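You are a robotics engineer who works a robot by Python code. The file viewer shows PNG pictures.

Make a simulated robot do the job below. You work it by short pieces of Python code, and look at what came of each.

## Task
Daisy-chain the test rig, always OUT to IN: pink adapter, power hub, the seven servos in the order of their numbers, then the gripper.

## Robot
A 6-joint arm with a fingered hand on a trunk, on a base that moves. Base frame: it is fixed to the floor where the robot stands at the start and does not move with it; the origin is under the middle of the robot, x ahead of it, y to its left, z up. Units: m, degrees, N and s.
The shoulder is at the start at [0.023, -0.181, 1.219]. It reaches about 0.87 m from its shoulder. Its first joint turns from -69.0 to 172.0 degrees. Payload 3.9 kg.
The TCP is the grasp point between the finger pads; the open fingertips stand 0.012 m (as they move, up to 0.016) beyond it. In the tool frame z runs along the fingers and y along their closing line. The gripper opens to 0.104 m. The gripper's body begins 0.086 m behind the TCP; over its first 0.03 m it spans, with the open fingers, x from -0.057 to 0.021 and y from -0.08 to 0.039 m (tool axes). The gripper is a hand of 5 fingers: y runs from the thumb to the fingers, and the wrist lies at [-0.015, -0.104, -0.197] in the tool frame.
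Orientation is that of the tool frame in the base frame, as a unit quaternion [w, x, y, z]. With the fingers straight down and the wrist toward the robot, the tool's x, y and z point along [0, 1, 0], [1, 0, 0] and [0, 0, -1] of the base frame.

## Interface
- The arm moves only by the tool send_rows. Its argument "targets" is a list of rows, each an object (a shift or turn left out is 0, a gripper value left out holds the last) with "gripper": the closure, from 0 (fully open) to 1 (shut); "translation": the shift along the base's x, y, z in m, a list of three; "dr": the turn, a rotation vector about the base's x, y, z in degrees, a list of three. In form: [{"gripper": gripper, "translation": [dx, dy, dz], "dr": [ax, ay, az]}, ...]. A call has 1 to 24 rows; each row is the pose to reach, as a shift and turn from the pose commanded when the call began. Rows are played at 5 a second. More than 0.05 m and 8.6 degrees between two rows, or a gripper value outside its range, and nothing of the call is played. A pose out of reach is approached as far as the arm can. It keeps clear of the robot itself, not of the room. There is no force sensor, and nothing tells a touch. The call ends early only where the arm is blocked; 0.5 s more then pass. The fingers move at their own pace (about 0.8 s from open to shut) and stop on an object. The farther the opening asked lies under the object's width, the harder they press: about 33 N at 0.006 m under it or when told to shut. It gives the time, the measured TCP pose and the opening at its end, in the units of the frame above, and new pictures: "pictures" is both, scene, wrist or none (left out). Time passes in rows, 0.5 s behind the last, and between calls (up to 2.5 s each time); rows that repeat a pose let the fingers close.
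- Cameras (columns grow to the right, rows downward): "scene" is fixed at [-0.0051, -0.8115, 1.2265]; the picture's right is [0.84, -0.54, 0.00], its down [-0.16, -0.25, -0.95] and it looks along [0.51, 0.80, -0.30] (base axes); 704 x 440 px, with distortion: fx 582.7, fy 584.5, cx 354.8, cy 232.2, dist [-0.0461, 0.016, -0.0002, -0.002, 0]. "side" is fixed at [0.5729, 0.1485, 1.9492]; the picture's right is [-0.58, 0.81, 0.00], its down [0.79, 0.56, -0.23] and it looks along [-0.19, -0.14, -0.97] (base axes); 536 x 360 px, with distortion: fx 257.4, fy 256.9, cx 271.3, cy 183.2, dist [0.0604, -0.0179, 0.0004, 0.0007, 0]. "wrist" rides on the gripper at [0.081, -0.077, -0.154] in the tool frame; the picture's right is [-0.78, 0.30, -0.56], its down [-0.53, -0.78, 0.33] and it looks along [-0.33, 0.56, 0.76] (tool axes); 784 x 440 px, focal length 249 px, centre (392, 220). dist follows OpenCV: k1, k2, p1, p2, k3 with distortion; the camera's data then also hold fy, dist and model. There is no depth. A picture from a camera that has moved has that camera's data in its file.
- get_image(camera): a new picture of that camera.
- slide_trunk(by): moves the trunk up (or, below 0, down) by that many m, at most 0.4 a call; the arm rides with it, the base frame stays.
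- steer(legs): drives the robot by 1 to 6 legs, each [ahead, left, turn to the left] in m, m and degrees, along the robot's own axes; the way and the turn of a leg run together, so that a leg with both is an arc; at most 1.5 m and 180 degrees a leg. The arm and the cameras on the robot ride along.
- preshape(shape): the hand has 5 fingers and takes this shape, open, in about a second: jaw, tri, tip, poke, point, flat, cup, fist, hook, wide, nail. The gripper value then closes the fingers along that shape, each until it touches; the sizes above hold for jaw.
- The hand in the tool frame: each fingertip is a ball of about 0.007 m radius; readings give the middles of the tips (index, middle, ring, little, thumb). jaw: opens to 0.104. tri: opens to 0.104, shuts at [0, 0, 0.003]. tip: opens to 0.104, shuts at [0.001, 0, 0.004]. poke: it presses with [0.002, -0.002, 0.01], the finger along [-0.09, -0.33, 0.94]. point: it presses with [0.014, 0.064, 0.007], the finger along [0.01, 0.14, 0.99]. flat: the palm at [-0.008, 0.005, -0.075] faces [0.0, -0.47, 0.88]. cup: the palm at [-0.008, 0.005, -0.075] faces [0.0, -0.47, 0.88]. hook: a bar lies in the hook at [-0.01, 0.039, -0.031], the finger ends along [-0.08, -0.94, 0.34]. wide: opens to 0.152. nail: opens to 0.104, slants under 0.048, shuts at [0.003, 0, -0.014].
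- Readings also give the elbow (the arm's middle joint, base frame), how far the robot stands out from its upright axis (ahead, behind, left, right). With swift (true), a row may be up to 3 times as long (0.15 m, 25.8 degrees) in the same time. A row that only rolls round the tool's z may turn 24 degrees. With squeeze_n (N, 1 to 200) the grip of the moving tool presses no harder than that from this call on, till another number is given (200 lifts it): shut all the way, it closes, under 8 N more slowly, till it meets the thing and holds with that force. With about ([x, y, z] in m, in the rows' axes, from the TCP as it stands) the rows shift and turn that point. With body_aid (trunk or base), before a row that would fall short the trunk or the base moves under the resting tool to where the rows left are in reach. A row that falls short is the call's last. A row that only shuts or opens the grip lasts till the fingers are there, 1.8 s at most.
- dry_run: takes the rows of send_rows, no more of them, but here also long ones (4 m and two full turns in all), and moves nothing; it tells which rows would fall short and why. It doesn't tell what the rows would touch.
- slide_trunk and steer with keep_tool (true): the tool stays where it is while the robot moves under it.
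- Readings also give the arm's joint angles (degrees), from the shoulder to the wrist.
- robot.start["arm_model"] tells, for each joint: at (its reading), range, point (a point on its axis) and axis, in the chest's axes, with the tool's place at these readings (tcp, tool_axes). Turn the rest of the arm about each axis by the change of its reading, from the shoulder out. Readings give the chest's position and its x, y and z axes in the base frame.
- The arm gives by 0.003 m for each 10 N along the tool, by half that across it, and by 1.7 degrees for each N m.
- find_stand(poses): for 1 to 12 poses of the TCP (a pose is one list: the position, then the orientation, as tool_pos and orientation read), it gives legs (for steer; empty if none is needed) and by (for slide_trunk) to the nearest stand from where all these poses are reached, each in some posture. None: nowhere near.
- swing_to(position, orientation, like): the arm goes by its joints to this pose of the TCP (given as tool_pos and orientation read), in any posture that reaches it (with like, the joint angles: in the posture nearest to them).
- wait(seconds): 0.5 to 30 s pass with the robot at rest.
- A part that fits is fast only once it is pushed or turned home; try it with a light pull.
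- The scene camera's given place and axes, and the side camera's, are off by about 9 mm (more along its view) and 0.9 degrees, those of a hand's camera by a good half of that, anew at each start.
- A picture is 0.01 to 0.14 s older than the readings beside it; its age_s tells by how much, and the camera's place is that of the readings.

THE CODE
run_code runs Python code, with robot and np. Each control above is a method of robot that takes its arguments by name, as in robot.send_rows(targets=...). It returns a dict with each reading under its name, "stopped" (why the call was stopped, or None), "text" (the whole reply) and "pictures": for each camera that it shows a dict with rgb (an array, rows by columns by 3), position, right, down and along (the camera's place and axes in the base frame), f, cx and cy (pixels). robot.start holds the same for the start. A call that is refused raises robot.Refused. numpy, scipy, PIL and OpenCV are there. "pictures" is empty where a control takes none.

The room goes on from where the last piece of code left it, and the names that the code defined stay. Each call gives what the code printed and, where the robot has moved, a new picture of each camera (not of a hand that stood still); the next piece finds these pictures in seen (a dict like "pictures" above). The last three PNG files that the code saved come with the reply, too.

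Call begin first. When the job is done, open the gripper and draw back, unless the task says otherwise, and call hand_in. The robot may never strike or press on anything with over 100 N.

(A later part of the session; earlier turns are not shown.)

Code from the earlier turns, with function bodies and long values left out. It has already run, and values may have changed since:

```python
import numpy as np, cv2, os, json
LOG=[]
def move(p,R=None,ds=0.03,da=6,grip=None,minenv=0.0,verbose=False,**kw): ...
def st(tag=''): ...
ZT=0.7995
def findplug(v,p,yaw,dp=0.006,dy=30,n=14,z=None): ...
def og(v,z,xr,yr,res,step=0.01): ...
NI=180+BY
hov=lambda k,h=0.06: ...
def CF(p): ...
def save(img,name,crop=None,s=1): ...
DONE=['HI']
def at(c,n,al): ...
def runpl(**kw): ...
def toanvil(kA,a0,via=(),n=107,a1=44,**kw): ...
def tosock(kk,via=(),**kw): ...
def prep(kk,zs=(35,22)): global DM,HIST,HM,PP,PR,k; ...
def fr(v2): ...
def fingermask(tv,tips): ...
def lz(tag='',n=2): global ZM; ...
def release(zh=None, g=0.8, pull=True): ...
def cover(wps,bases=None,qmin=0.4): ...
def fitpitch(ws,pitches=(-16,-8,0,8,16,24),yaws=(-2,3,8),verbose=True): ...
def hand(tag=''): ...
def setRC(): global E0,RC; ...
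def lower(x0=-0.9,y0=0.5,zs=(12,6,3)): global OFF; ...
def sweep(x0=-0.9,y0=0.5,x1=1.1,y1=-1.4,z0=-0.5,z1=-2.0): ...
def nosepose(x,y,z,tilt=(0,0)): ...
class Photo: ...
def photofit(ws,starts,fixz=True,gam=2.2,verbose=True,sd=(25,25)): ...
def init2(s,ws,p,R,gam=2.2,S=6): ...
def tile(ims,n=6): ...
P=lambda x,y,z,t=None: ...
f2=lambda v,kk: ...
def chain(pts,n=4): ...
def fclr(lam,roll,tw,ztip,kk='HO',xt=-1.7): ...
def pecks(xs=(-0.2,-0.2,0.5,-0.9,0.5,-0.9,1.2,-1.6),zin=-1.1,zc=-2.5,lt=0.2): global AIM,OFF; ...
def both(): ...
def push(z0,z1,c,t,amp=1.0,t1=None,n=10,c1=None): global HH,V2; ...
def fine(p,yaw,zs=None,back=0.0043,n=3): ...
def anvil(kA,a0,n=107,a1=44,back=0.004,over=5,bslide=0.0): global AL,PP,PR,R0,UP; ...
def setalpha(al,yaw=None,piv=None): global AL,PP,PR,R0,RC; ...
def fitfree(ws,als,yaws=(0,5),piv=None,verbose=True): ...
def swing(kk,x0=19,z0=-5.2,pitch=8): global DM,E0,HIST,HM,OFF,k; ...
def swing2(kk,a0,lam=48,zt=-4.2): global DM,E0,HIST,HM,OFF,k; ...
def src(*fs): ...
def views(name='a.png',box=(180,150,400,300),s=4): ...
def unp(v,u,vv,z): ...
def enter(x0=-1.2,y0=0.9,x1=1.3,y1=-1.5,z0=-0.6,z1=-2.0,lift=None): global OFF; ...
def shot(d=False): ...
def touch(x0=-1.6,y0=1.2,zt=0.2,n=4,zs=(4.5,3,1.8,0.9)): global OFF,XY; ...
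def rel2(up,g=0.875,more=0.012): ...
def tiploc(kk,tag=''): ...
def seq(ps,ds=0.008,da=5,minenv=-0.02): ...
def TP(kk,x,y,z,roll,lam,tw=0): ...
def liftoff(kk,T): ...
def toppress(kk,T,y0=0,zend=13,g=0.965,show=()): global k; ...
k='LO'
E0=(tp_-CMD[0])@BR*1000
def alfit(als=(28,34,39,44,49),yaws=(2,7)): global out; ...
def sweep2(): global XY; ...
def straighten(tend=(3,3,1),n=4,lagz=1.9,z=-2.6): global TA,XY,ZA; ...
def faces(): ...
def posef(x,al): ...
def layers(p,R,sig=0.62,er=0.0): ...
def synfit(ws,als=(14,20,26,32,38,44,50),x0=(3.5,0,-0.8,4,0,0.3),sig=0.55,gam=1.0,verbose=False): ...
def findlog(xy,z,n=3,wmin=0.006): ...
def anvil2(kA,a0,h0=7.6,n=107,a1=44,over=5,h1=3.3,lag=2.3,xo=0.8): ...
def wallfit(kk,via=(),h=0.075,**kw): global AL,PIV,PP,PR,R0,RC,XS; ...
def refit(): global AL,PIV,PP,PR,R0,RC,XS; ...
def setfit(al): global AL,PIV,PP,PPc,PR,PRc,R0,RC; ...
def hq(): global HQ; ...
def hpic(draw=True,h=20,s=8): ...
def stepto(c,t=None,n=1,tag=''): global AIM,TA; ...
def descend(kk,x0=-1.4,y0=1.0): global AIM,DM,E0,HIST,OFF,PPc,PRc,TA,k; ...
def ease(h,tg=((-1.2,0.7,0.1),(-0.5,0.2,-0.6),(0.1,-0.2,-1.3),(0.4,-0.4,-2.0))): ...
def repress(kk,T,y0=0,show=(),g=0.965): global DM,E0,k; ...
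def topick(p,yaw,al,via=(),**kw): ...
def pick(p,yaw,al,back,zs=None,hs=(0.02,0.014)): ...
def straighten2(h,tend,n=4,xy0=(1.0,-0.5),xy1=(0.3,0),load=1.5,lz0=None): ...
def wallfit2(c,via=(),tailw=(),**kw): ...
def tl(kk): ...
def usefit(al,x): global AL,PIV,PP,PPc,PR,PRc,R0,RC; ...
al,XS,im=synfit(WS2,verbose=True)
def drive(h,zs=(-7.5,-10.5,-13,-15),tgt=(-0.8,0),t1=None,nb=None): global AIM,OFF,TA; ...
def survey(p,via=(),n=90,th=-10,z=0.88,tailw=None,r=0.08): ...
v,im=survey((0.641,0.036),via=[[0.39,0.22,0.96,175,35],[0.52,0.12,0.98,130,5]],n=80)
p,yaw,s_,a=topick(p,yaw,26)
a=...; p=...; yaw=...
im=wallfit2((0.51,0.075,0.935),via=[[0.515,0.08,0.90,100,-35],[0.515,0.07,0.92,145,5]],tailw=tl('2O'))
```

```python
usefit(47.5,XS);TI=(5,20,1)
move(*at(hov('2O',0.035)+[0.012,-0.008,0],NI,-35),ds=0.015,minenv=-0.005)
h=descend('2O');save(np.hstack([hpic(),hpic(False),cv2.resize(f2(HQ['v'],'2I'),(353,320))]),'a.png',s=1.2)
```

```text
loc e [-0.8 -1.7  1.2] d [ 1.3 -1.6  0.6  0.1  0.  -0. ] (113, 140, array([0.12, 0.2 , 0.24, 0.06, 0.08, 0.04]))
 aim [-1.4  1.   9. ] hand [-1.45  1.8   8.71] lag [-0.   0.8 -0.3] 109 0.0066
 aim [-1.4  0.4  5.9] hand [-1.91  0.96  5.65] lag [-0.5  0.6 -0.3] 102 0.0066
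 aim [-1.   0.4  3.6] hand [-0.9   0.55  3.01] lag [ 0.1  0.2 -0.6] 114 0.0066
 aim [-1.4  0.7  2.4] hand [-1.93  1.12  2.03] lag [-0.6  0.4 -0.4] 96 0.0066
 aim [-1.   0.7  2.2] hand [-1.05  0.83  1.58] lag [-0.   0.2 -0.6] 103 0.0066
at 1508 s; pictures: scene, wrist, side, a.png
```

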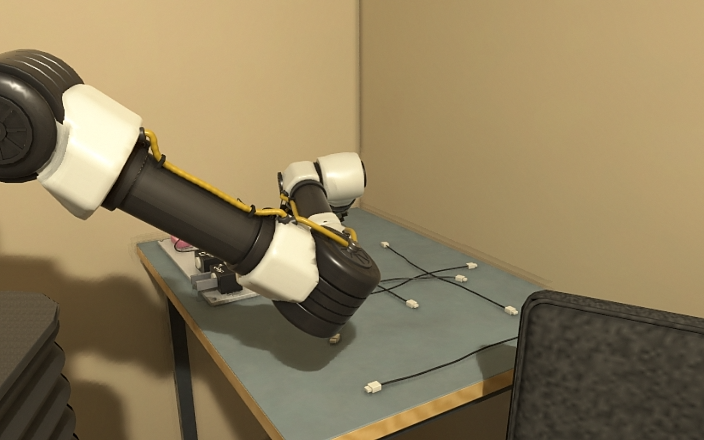

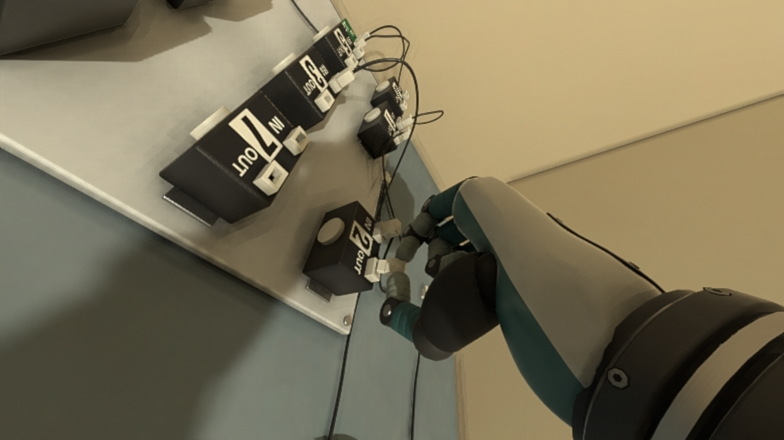

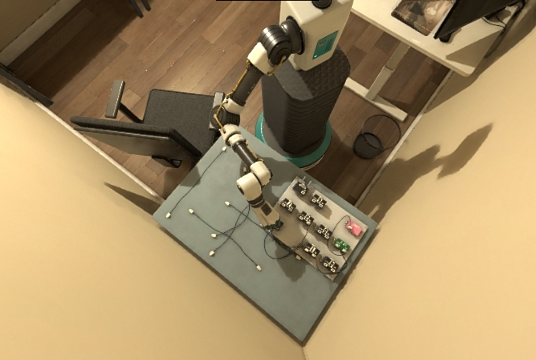

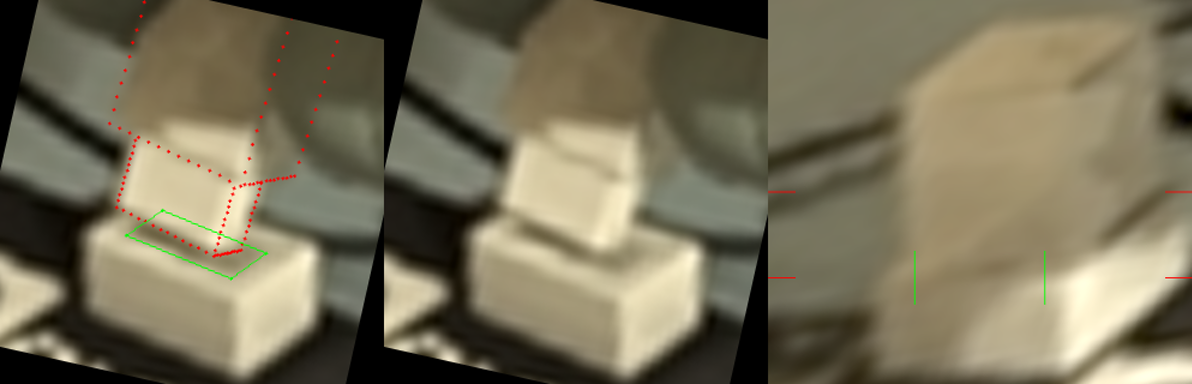

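```python
h,im=ease(h);save(im,'a.png',s=0.9)
h,im=straighten2(h,(3,3,2),xy0=(0.7,-0.4),xy1=(0.0,0),lz0=-0.3,load=1.3);save(im,'b.png',s=0.9)
```

```text
aim [-1.1  0.5  0.7] hand [-0.97  0.73  0.71] lag [ 0.2  0.2 -0. ] 106 0.0066
 aim [-0.5  0.  -0.3] hand [-0.25  0.54 -0.73] lag [ 0.3  0.5 -0.5] 106 0.0066
 aim [-0.  -0.5 -1. ] hand [ 0.67  0.21 -1.46] lag [ 0.7  0.7 -0.5] 103 0.0067
 aim [ 0.  -0.9 -1.7] hand [ 0.48 -0.39 -1.88] lag [ 0.5  0.5 -0.3] 105 0.0068
 aim [ 0.3 -0.9 -3.2] hand [ 0.94 -0.66 -2.28] lag [0.7 0.2 0.9] 106 0.0064
 aim [ 0.1 -0.8 -3.6] hand [ 0.77 -0.41 -2.41] lag [0.7 0.3 1.1] 100 0.0063
 aim [ 0.1 -0.7 -3.7] hand [ 0.99 -0.43 -2.44] lag [0.9 0.3 1.2] 79 0.0063
 aim [-0.4 -0.5 -3.8] hand [-0.09 -0.55 -2.57] lag [ 0.3 -0.   1.2] 69 0.0065
 aim [-0.5 -0.2 -3.9] hand [ 0.2  -0.52 -2.72] lag [ 0.7 -0.4  1.2] 51 0.0065
at 1514 s; pictures: scene, wrist, side, a.png, b.png
```

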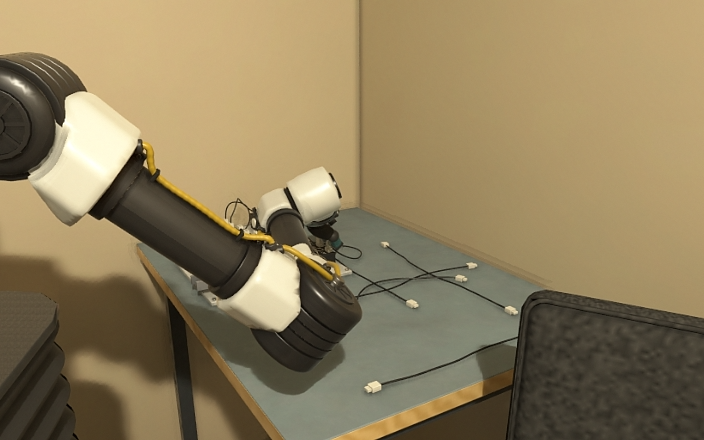

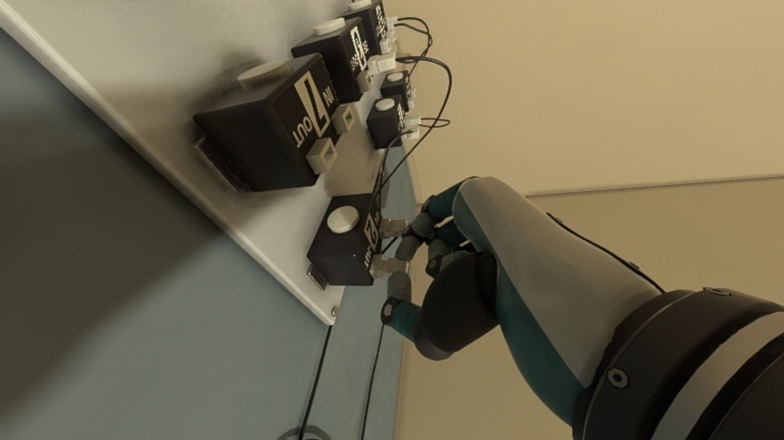

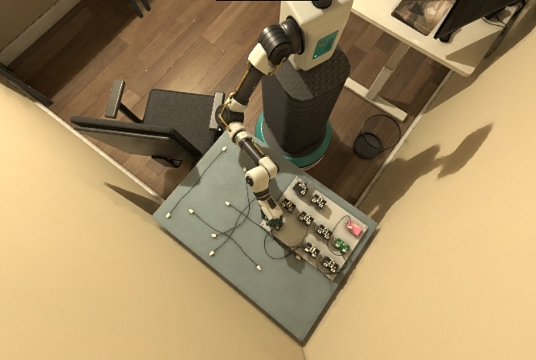

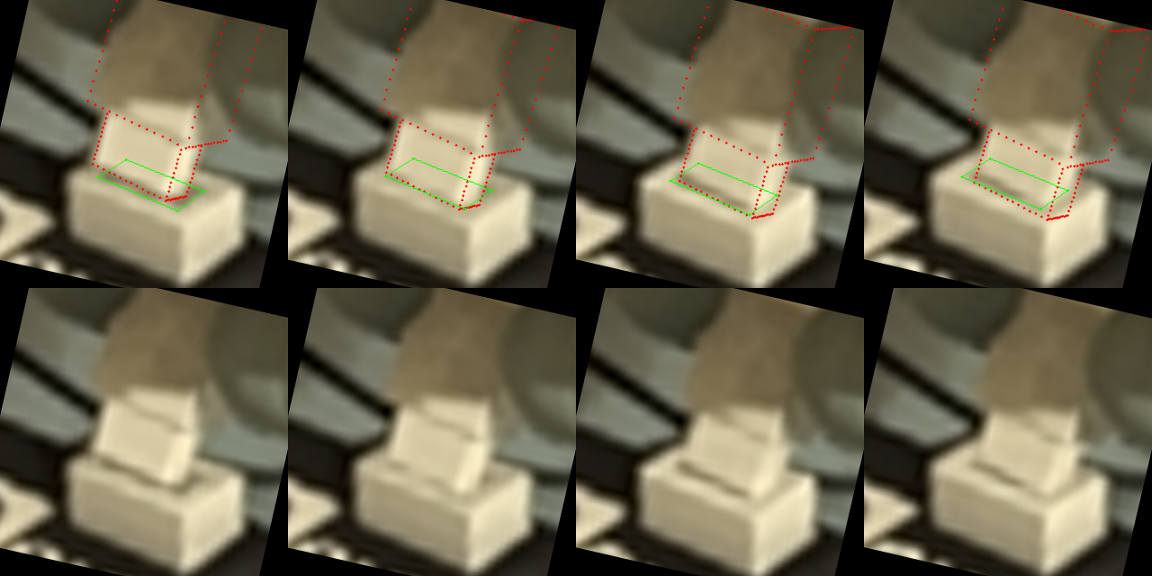

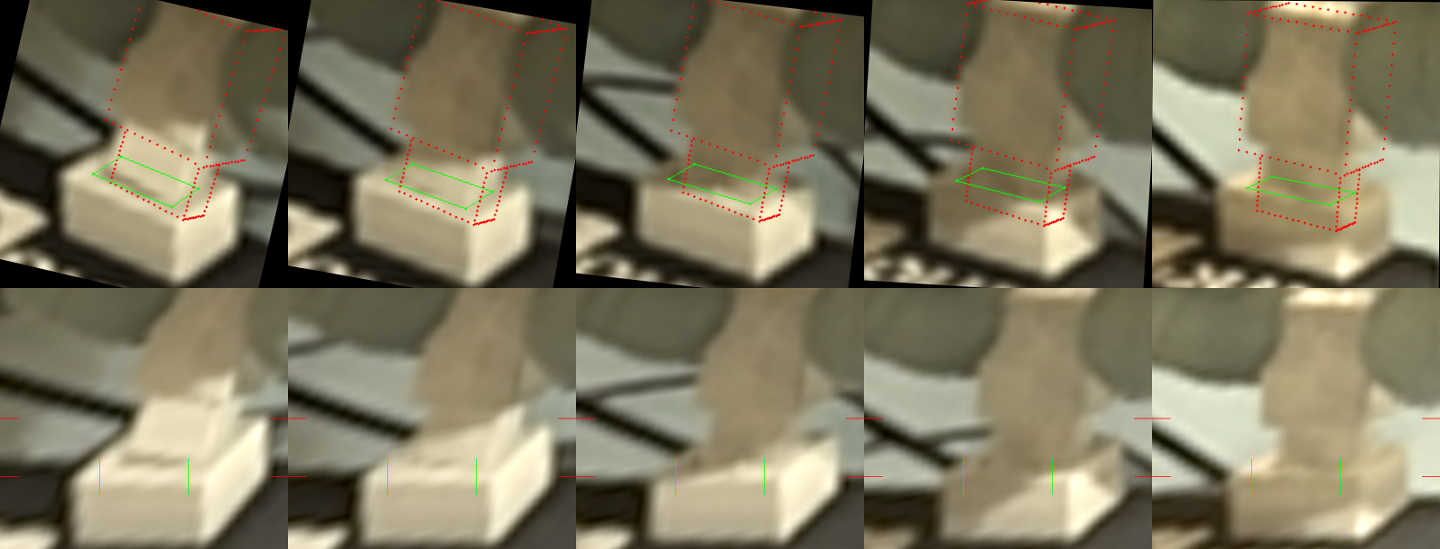

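```python
h,im=drive(h,zs=(-6.5,-9,-11),tgt=(-0.3,-0.2),t1=(3,2,2),nb='2I');save(im,'a.png')
```

```text
push -6.5 lag [ 0.  -0.3  2.2] hand [-0.98 -0.2  -4.29] (45, 58) [0.19 0.47 0.24] 0.006
push -9.0 lag [-0.1 -0.   4.2] hand [-0.41  0.11 -4.85] (45, 59) [0.17 0.45 0.21] 0.0068
push -11.0 lag [-0.1 -0.3  5.4] hand [-0.35 -0.41 -5.59] (43, 56) [0.17 0.46 0.21] 0.0067
at 1521 s; pictures: scene, wrist, side, a.png
```

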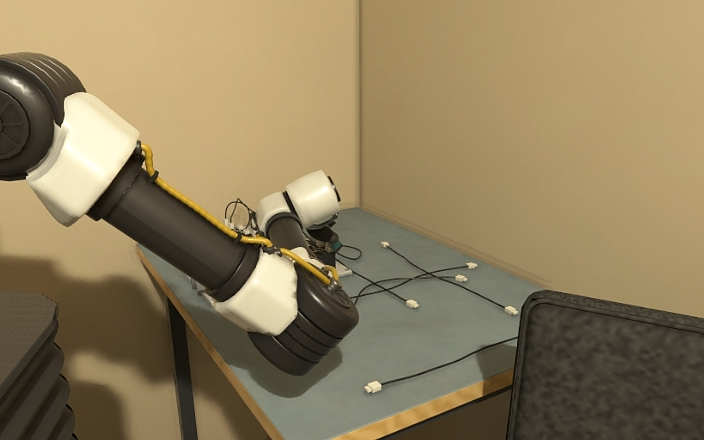

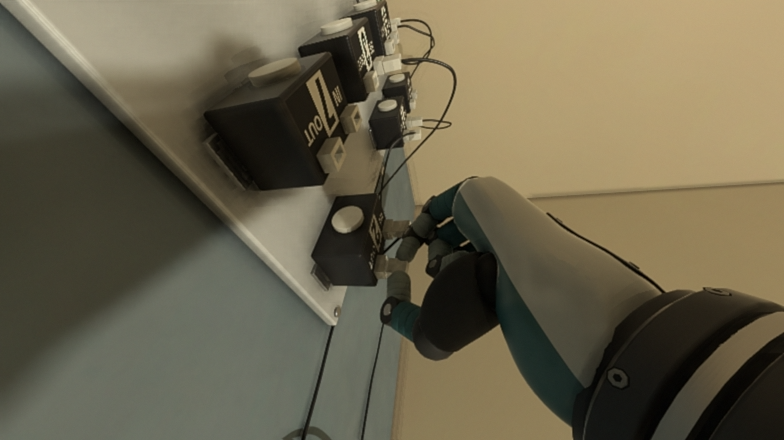

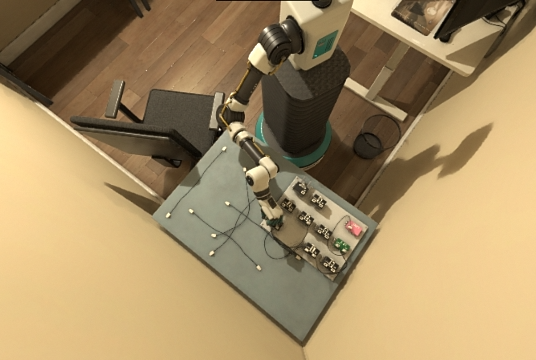

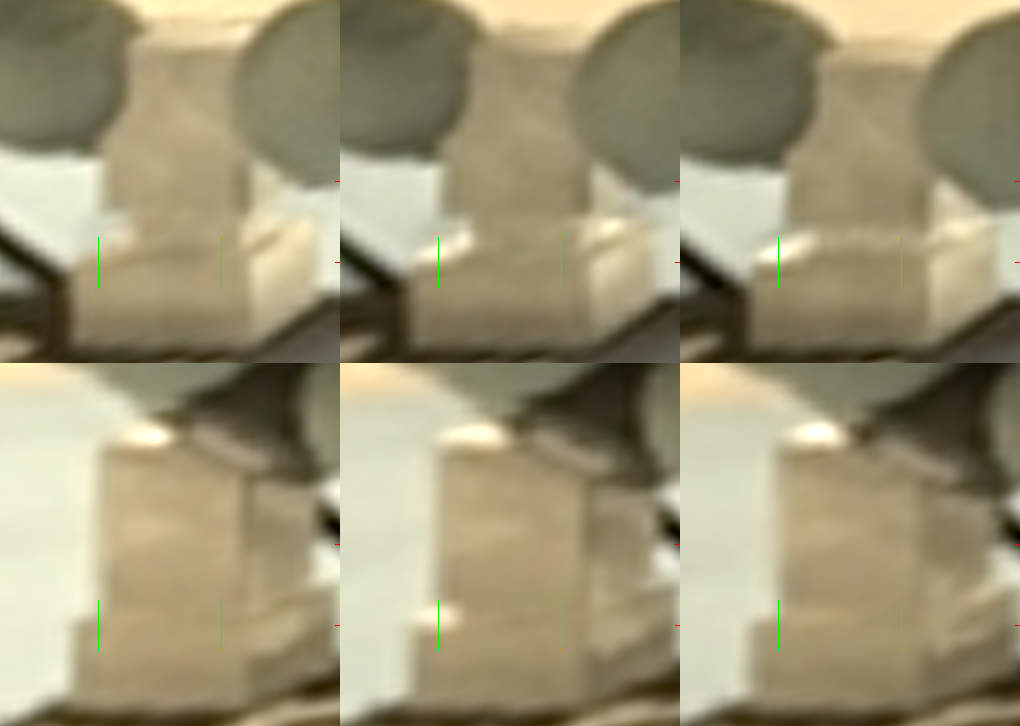

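```python
h,im=drive(h,zs=(-13,),tgt=(-0.8,-0.2),t1=(3,2,2),nb='2I');save(im,'b.png')
rel2(0.006);T=(6,40,10);seq([TP(k,-0.5,0,26,*T)],ds=0.004,da=3);hq();E0=E0+0.7*HQ['lag']
save(toppress('2O',T,g=0.975,show=('2I',)),'a.png');print(DONE)
```

```text
push -13.0 lag [ 0.2 -0.3  5.8] hand [-0.44 -0.24 -7.21] (45, 59) [0.18 0.49 0.24] 0.0068
 lag [-0.1 -0.5  8.6] hand [ 1.44 -1.01  3.31] (65, 83) [0.17 0.31 0.23] 0.0048
  tips [[-2.2, 7.6, 21.2], [1.1, -9.5, 21.8]]
 lag [0.5 0.4 0.6] hand [-17.41  -3.59  12.29] (69, 87) [0.23 0.33 0.27] 0.0109
['HI', 'LO', '1I', 'HO', '1O', '2I', '3I', '2O']
at 1538 s; pictures: scene, wrist, side, b.png, a.png
```

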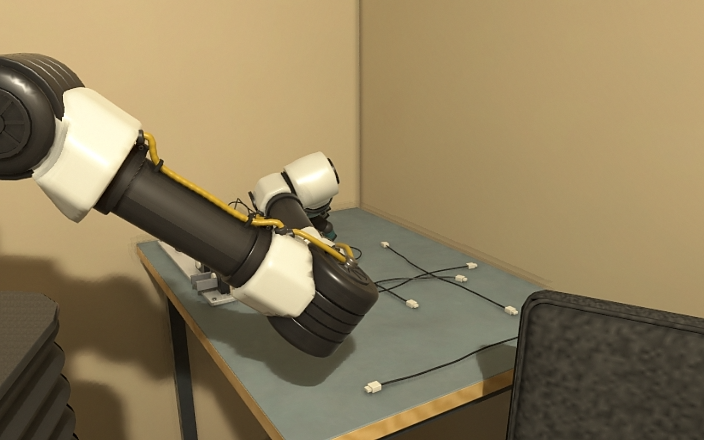

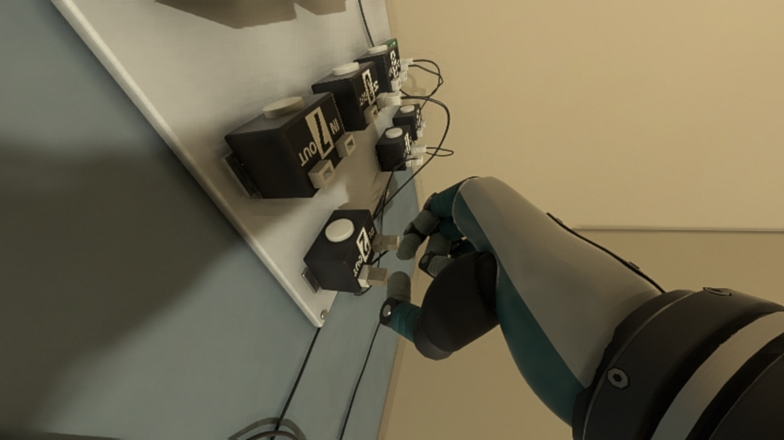

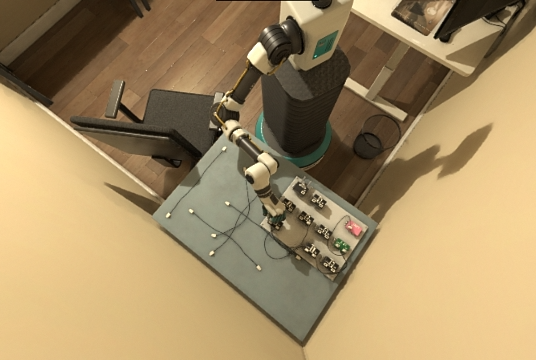

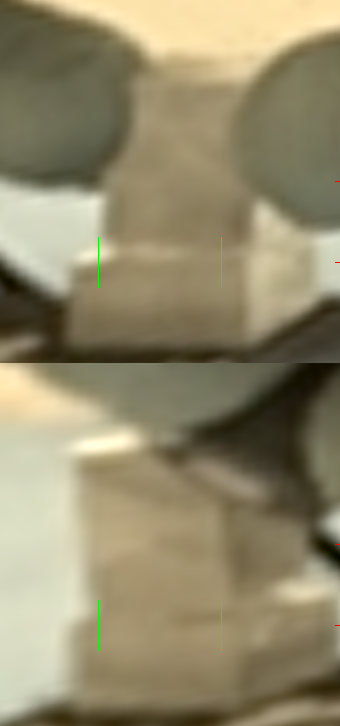

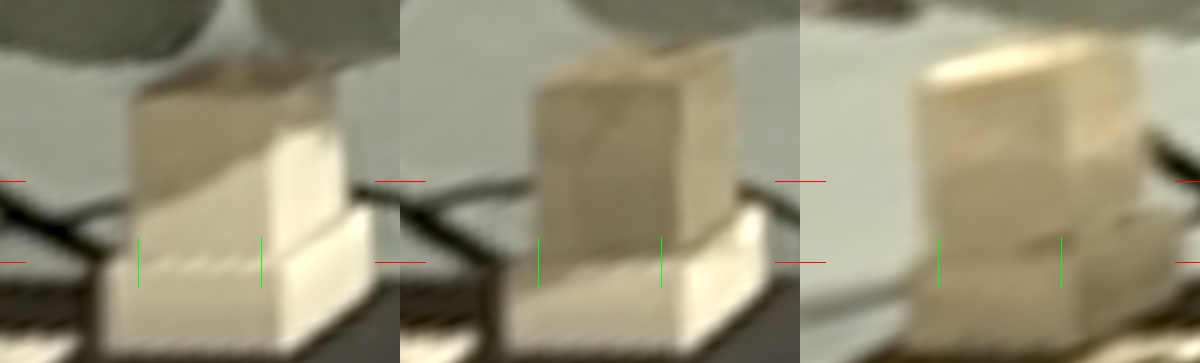

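```python
save(repress('2I',(2,40,-8),0.8,show=('2O',),g=0.975),'a.png')
v,im=survey((0.62,0.0),via=[[0.48,0.13,0.95,170,30],[0.55,0.02,0.98,130,5]],n=90,th=0,z=0.96,tailw=[[0.69,0.16,0.807,90,-26]])
save(og(v,ZT+0.003,(0.48,0.80),(-0.26,0.30),0.00045,0.02),'b.png')
```

```text
loc e [-0.3 -1.7 -0.3] d [ 0.6 -0.4 -0.3  0.1 -0.  -0. ] (84, 111, array([0.18, 0.13, 0.24, 0.06, 0.1 , 0.06]))
 lag [-0.3  0.2  8.9] hand [ 0.84 -2.5   3.72] (63, 83) [0.13 0.12 0.2 ] 0.0035
  tips [[1.2, 8.6, 20.3], [-2.5, -9.1, 22.7]]
 lag [-0.5  0.1  0.4] hand [-18.89   0.38  12.21] (79, 99) [0.17 0.13 0.21] 0.0104
base [-0.16 -0.19 65.1   1.17] poses 0 3 u 1.0 [ 25.  28.  96.   5. -68. -27.] [ 32.  34. 102.  19. -85. -22.]
base [-0.06 -0.09 54.31  1.25] poses 3 21 u 0.85 [ 14.  12. 117.   4. -84. -32.] [ 41.  20.  40.   5. -38.  54.]
planned in 10 s
hop to [-0.066 -0.094 54.3    1.248] want [-0.063 -0.093 54.313  1.25 ] u 0.94 tool moved [-0.2  0.1  1.4] q [ 15.  12. 118.   4. -85. -32.]
at 1563 s; pictures: scene, wrist, side, a.png, b.png
```

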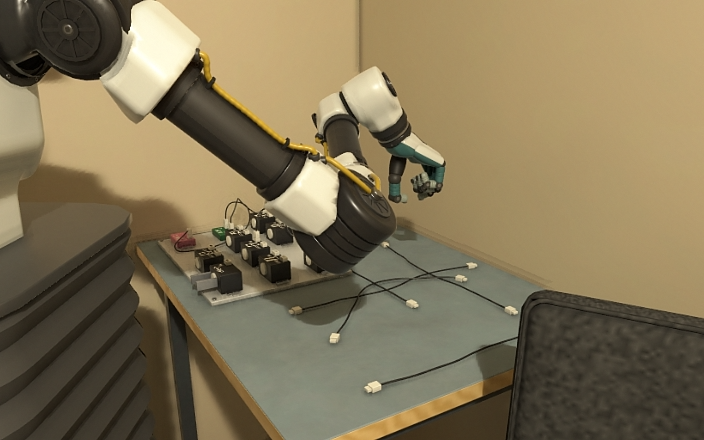

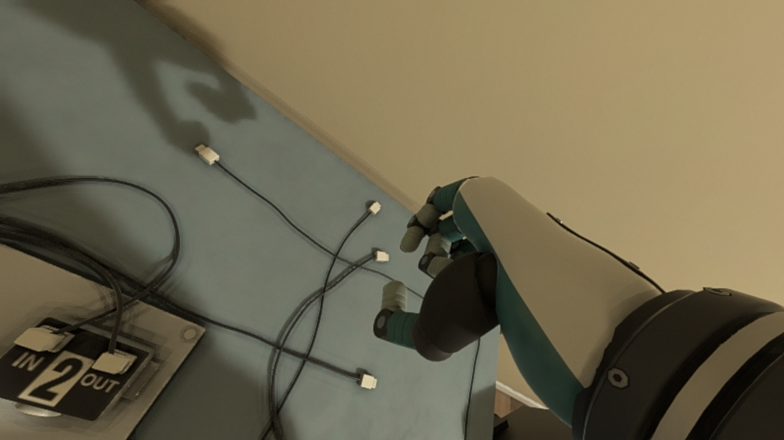

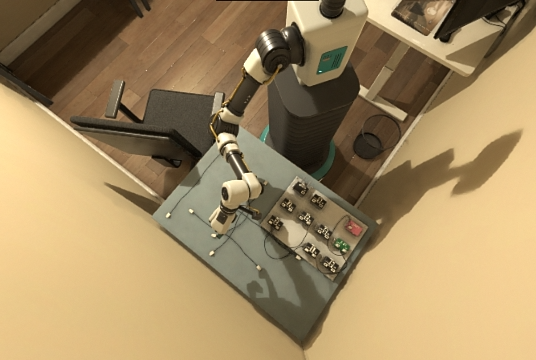

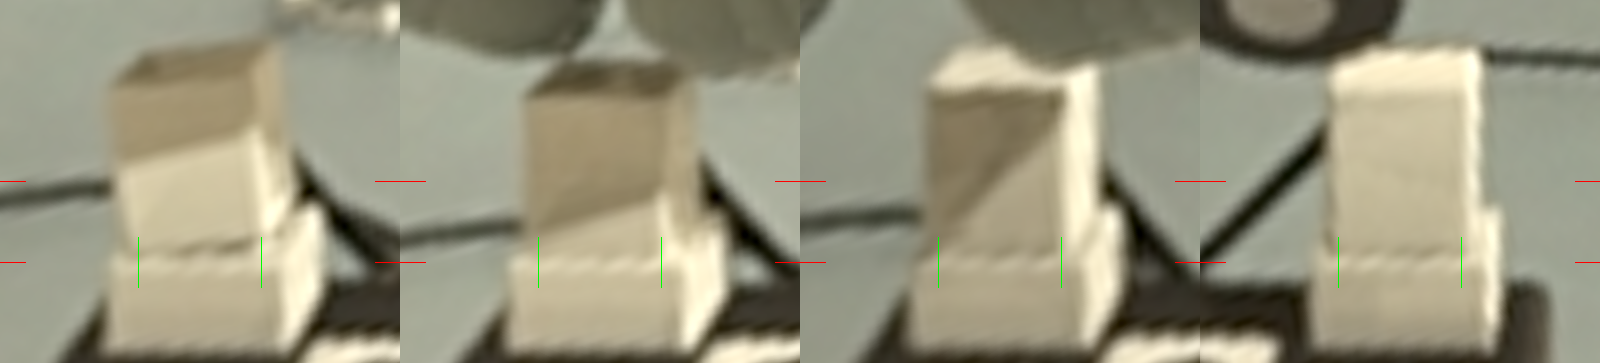

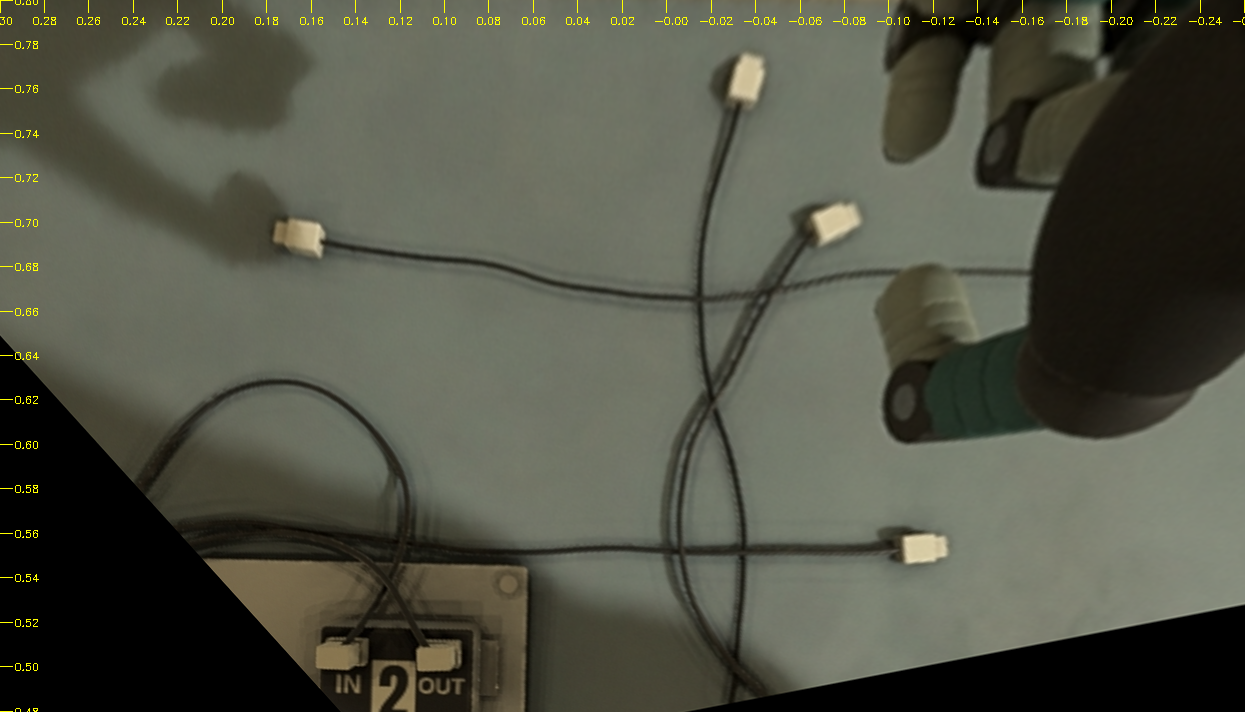

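```python
s_=CF(robot.get_image(camera='scene')['pictures']['scene'])
for uv in ((334,338),(295,311),(373,387)): print(np.round(unp(s_,*uv,ZT+0.004),3))
p=unp(s_,334,338,ZT+0.004)
v,im=survey(p,via=[[0.48,-0.08,0.95,150,0]],n=200,th=-15,z=0.87,tailw=[[p[0],p[1],0.807,215,-26]]);save(im,'a.png')
```

```text
[ 0.383 -0.142  0.804]
[ 0.376 -0.028  0.804]
[ 0.357 -0.282  0.804]
base [-0.07 -0.09 54.3   1.25] poses 0 0 u 1.29 [ 13.  45. 103.  15. -92.  57.] [ 13.  45. 103.  15. -92.  57.]
base [-0.11 -0.21 56.97  1.33] poses 0 15 u 1.06 [ 34.  24.  63.  -7. -73.  48.] [  17.   34.   59.   73. -100.  -76.]
planned in 7 s
hop to [-0.11  -0.204 57.1    1.331] want [-0.113 -0.208 56.971  1.33 ] u 0.94 tool moved [ 1.5  2.7 -0.4] q [ 33.  24.  65.  -7. -74.  49.]
at 1575 s; pictures: scene, wrist, side, a.png
```

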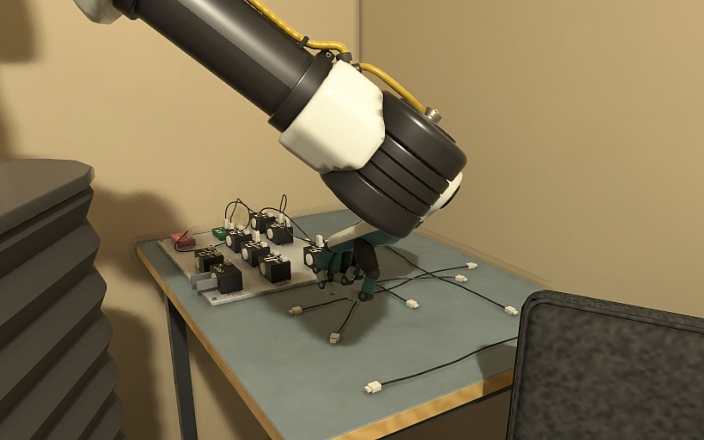

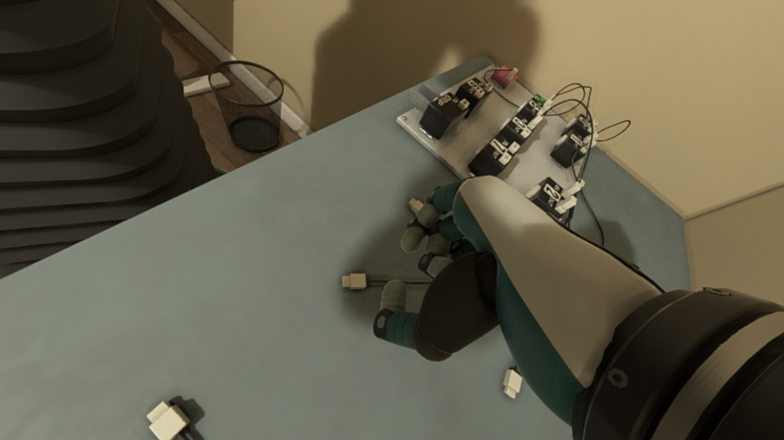

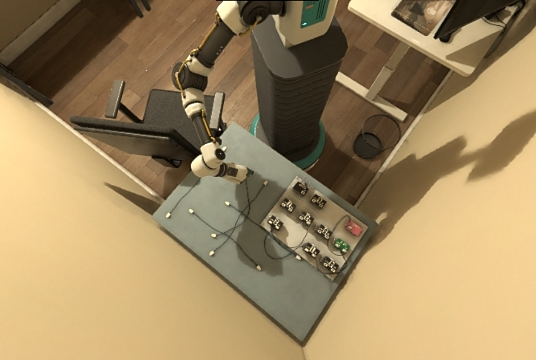

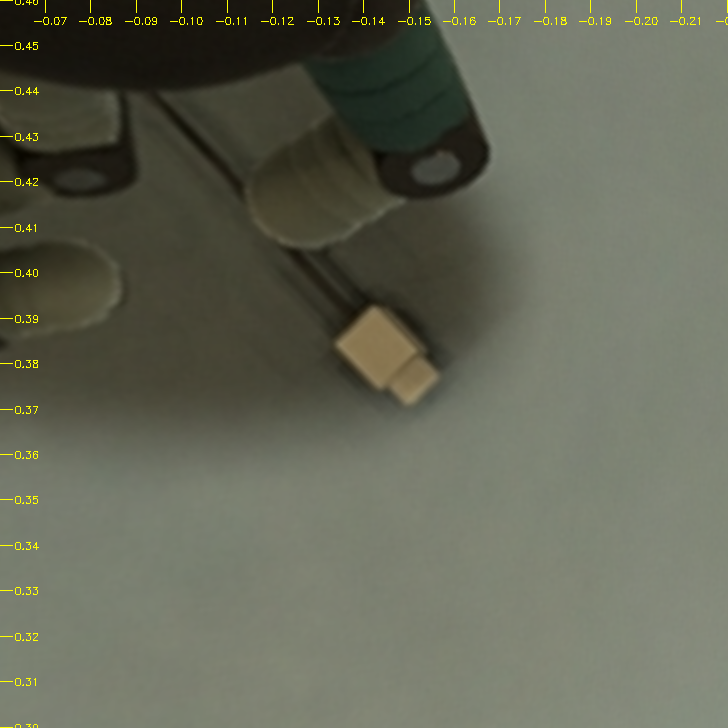

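```python
p,yaw,s_=findplug(v,np.array([0.383,-0.1435,ZT+0.0038]),227,0.003,15);print(p,yaw,s_)
p,yaw,s_,a=topick(p,yaw,26)
if s_>22:
    p,yaw,im=pick(p,yaw,26,0.003);a=np.hstack([a,im])
save(a,'a.png')
```

```text
[ 0.3837 -0.1435  0.8033] 224.76122206580334 58.73368160564028
base [-0.11 -0.2  57.1   1.33] poses 0 1 u 1.3 [ -3.  51.  89.  90. -76. -55.] [  4.  45.  81.  86. -88. -63.]
base [-0.09 -0.15 60.29  1.33] poses 1 6 u 1.14 [-20.  63.  91. 107. -69. -67.] [ -5.  50.  82.  92. -97. -73.]
planned in 5 s
hop to [-0.092 -0.146 60.3    1.331] want [-0.088 -0.146 60.293  1.33 ] u 0.94 tool moved [-0.1 -3.3 -0.2] q [-21.  64.  92. 108. -68. -67.]
[ 0.3828 -0.1424  0.8033] 223.6 34
plug [ 0.3833 -0.1422  0.8033] 223.5 spread [0.25 0.06 0.  ] scores [40, 49] bias [-0.9  1.   0.9]
down dp [ 2.5 -0.7 -0. ] w 0.0244 [0.0029, 0.0194, -0.0142] [0.0031, -0.0204, -0.0145]
tip mid rel plug [-4.6 -0.6  5.1] 224.3 56
tip mid rel plug [-3.4 -0.4  5.1] 224.3 57
shut dp [2.6 0.9 1.6] w 0.0103 [0.0044, 0.0108, -0.0153] [0.0047, -0.0121, -0.0173]
up dp [ 1.1  1.1 -1.3] w 0.0093 [0.0034, 0.0104, -0.0138] [0.0036, -0.0122, -0.0156]
at 1586 s; pictures: scene, wrist, side, a.png
```

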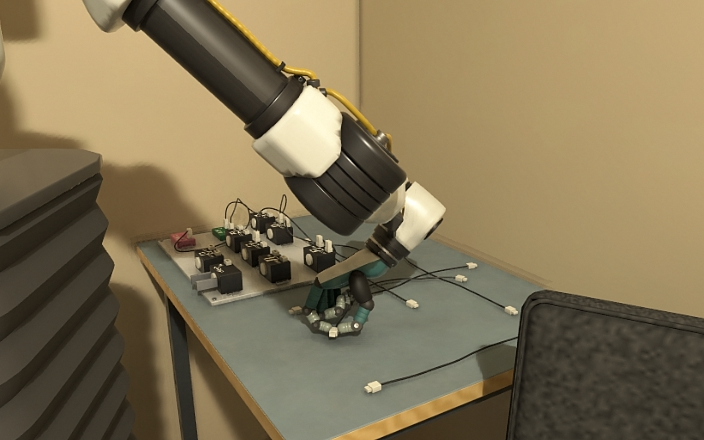

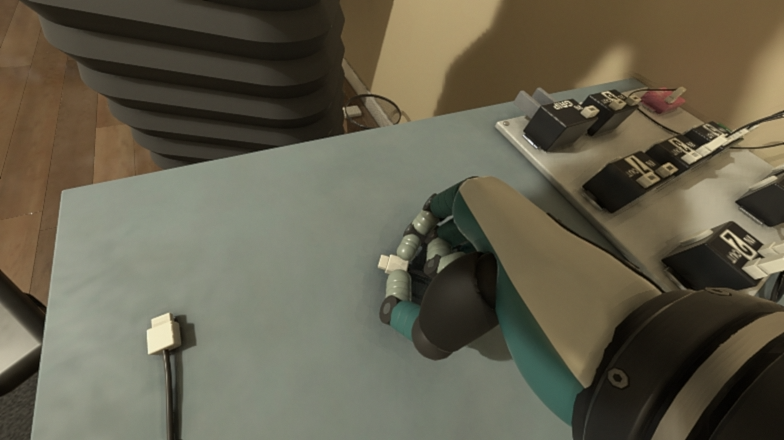

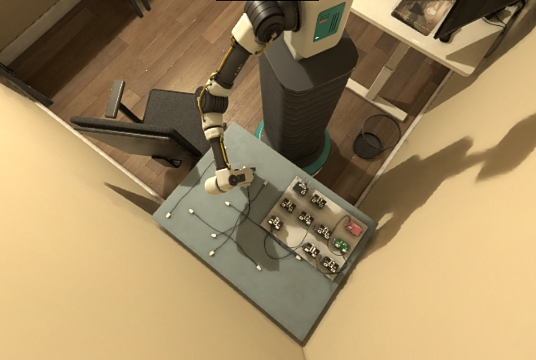

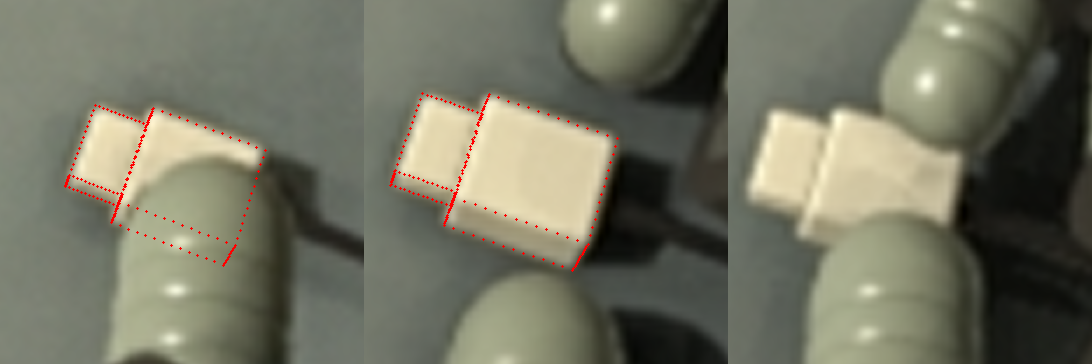

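```python
toanvil('7O',26,via=[[0.38,-0.13,0.87,220,-20],[0.38,-0.03,0.90,150,-10],[0.415,0.07,0.90,95,-24]],n=89);st();views('b.png',box=(220,190,500,370),s=3.2)
im=anvil2('7O',26,h0=7.4,n=89,h1=3.9,lag=1.6,over=3,xo=1.5);save(im,'a.png')
```

```text
base [-0.09 -0.15 60.3   1.33] poses 0 3 u 1.14 [ -1.  45.  75.  86. -98. -77.] [-18.  63.  96. 104. -71. -63.]
base [-0.17 -0.25 66.63  1.33] poses 3 21 u 1.22 [  8.  50.  71.  91. -88. -65.] [  8.  17.  77. -13. -36.  96.]
planned in 10 s
hop to [-0.166 -0.252 66.4    1.331] want [-0.166 -0.247 66.635  1.33 ] u 0.94 tool moved [ 2.5  4.1 -1. ] q [  9.  49.  71.  89. -89. -64.]
 dp [-1.8 -1.5  1.7] w 0.0092 [0.0034, 0.0104, -0.0138] [0.0034, -0.0117, -0.0151]
loc e [-0.6 -1.8  1.5] d [ 0.6 -0.9  0.  -0.   0.1  0.1] (113, 141, array([0.13, 0.11, 0.28, 0.08, 0.1 , 0.04]))
loc e [-0.  -1.3  0.5] d [ 0.9 -1.1 -0.2 -0.   0.2  0.1] (119, 147, array([0.11, 0.11, 0.26, 0.07, 0.11, 0.04]))
loc e [-0.8 -1.2  2.3] d [ 0.5 -1.2  0.4 -0.2  0.1  0.2] (141, 177, array([0.11, 0.12, 0.31, 0.08, 0.09, 0.04]))
tip mid over rim [-0.4 -1.1  5.5] lag 1.3 0.0097
loc e [-1.1 -1.8  1.3] d [ 0.5 -0.9 -1.2  0.   0.1  0. ] (137, 175, array([0.11, 0.14, 0.29, 0.07, 0.08, 0.04]))
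tip mid over rim [-0.7 -1.8  2.9] lag 0.4 0.0092
lifted dp [-1.1 -3.   2.1] w 0.0086 [0.0037, 0.0107, -0.0141] [0.0035, -0.0114, -0.0155]
at 1609 s; pictures: scene, wrist, side, b.png, a.png
```

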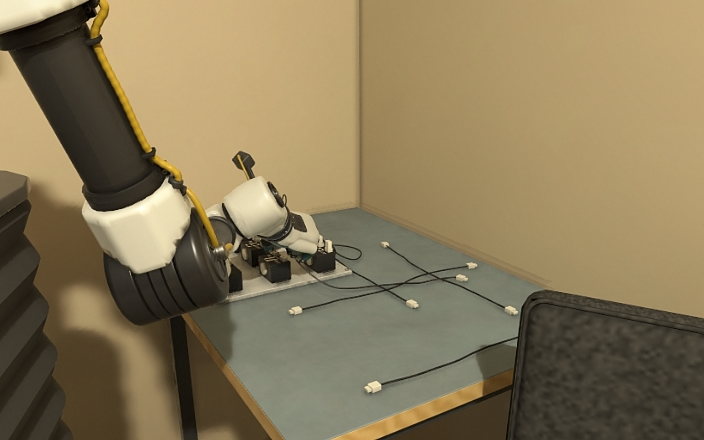

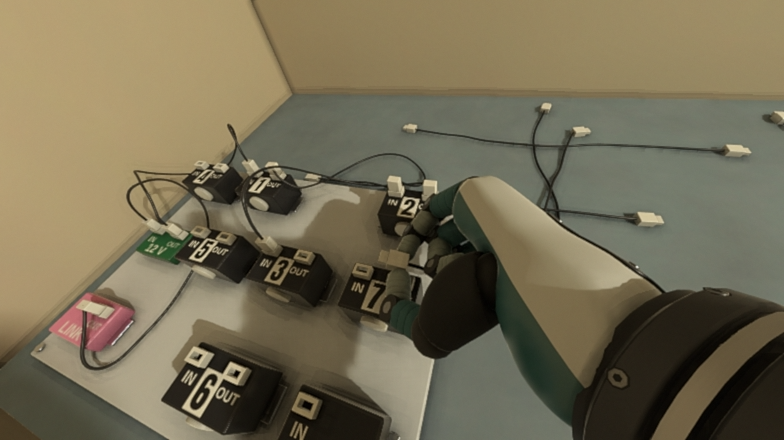

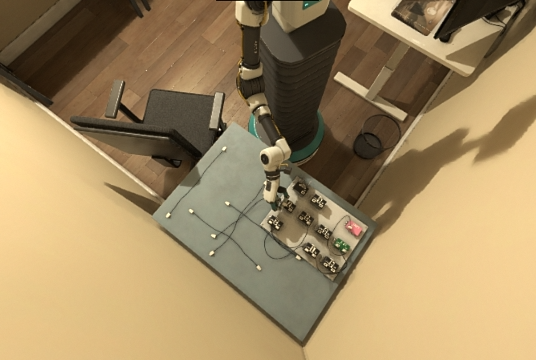

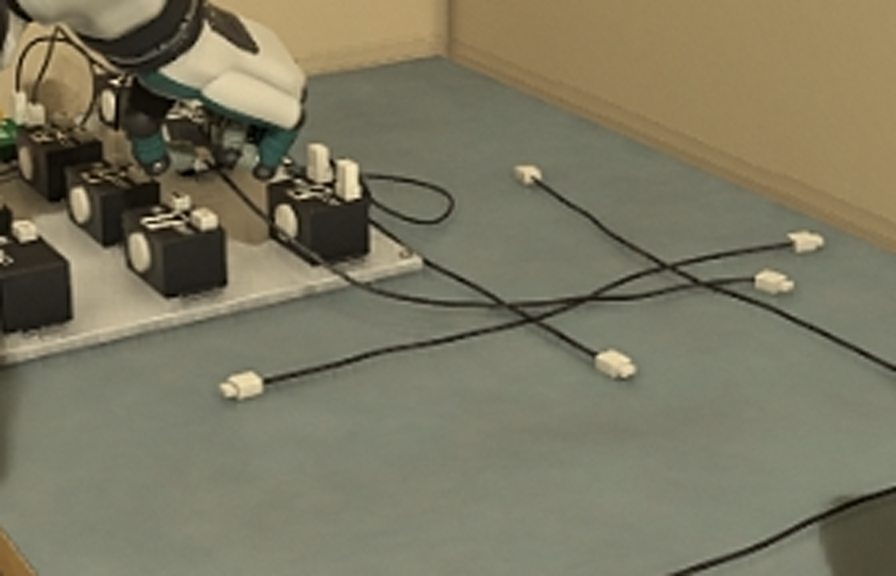

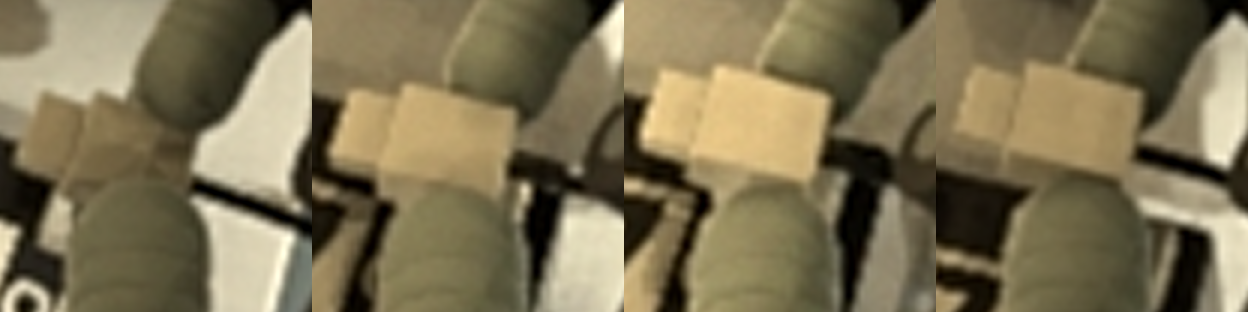

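```python
ZP=1.2
im=wallfit2((0.46,0.04,0.935),via=[[0.42,0.075,0.90,100,-35],[0.44,0.05,0.92,145,5]],tailw=[[0.43,0.13,0.91,NI,40]]+tl('3O'));save(im,'a.png',s=1.4)
synfit(LOG[-4:],verbose=True);
```

```text
base [-0.17 -0.25 66.4   1.33] poses 0 18 u 1.3 [  9.  16.  75. -14. -35.  96.] [ 16.  15.  80.  -7. -44. -32.]
base [-0.17 -0.2  79.57  1.33] poses 18 26 u 1.25 [-15.  43.  96.  -7. -43.   6.] [  7.  22.  72. -23. -35.  -5.]
planned in 9 s
hop to [-0.166 -0.2   79.7    1.332] want [-0.167 -0.201 79.57   1.33 ] u 0.89 tool moved [-1.7 -2.   2.1] q [-34.  57. 100. -28. -42.  37.]
hover dp [0. 0. 0.] w 0.0086 [0.0037, 0.0107, -0.0141] [0.0035, -0.0114, -0.0155]
26:219 32:227 38:239 44:273 50:309 56:360 | alpha 26.0 x [ 3.4 -0.8  1.6  2.5  4.5  1. ]
26 219 [ 3.4 -0.8  1.6  2.5  4.5  1. ]
32 227 [ 3.  -0.6  2.3  0.7  4.3  0.8]
38 239 [ 3.  -0.9  2.2 -1.   3.3  0.8]
44 273 [ 3.1 -1.   2.2 -3.2  3.2  0.8]
50 309 [ 3.1 -0.9  2.6 -5.5  3.1  0.7]
56 360 [ 3.2 -1.   2.8 -7.3  3.4  0.6]
26:219 32:227 38:239 44:273 50:309 56:360 | alpha 26.0 x [ 3.4 -0.8  1.6  2.5  4.5  1. ]
at 1620 s; pictures: scene, wrist, side, a.png
```

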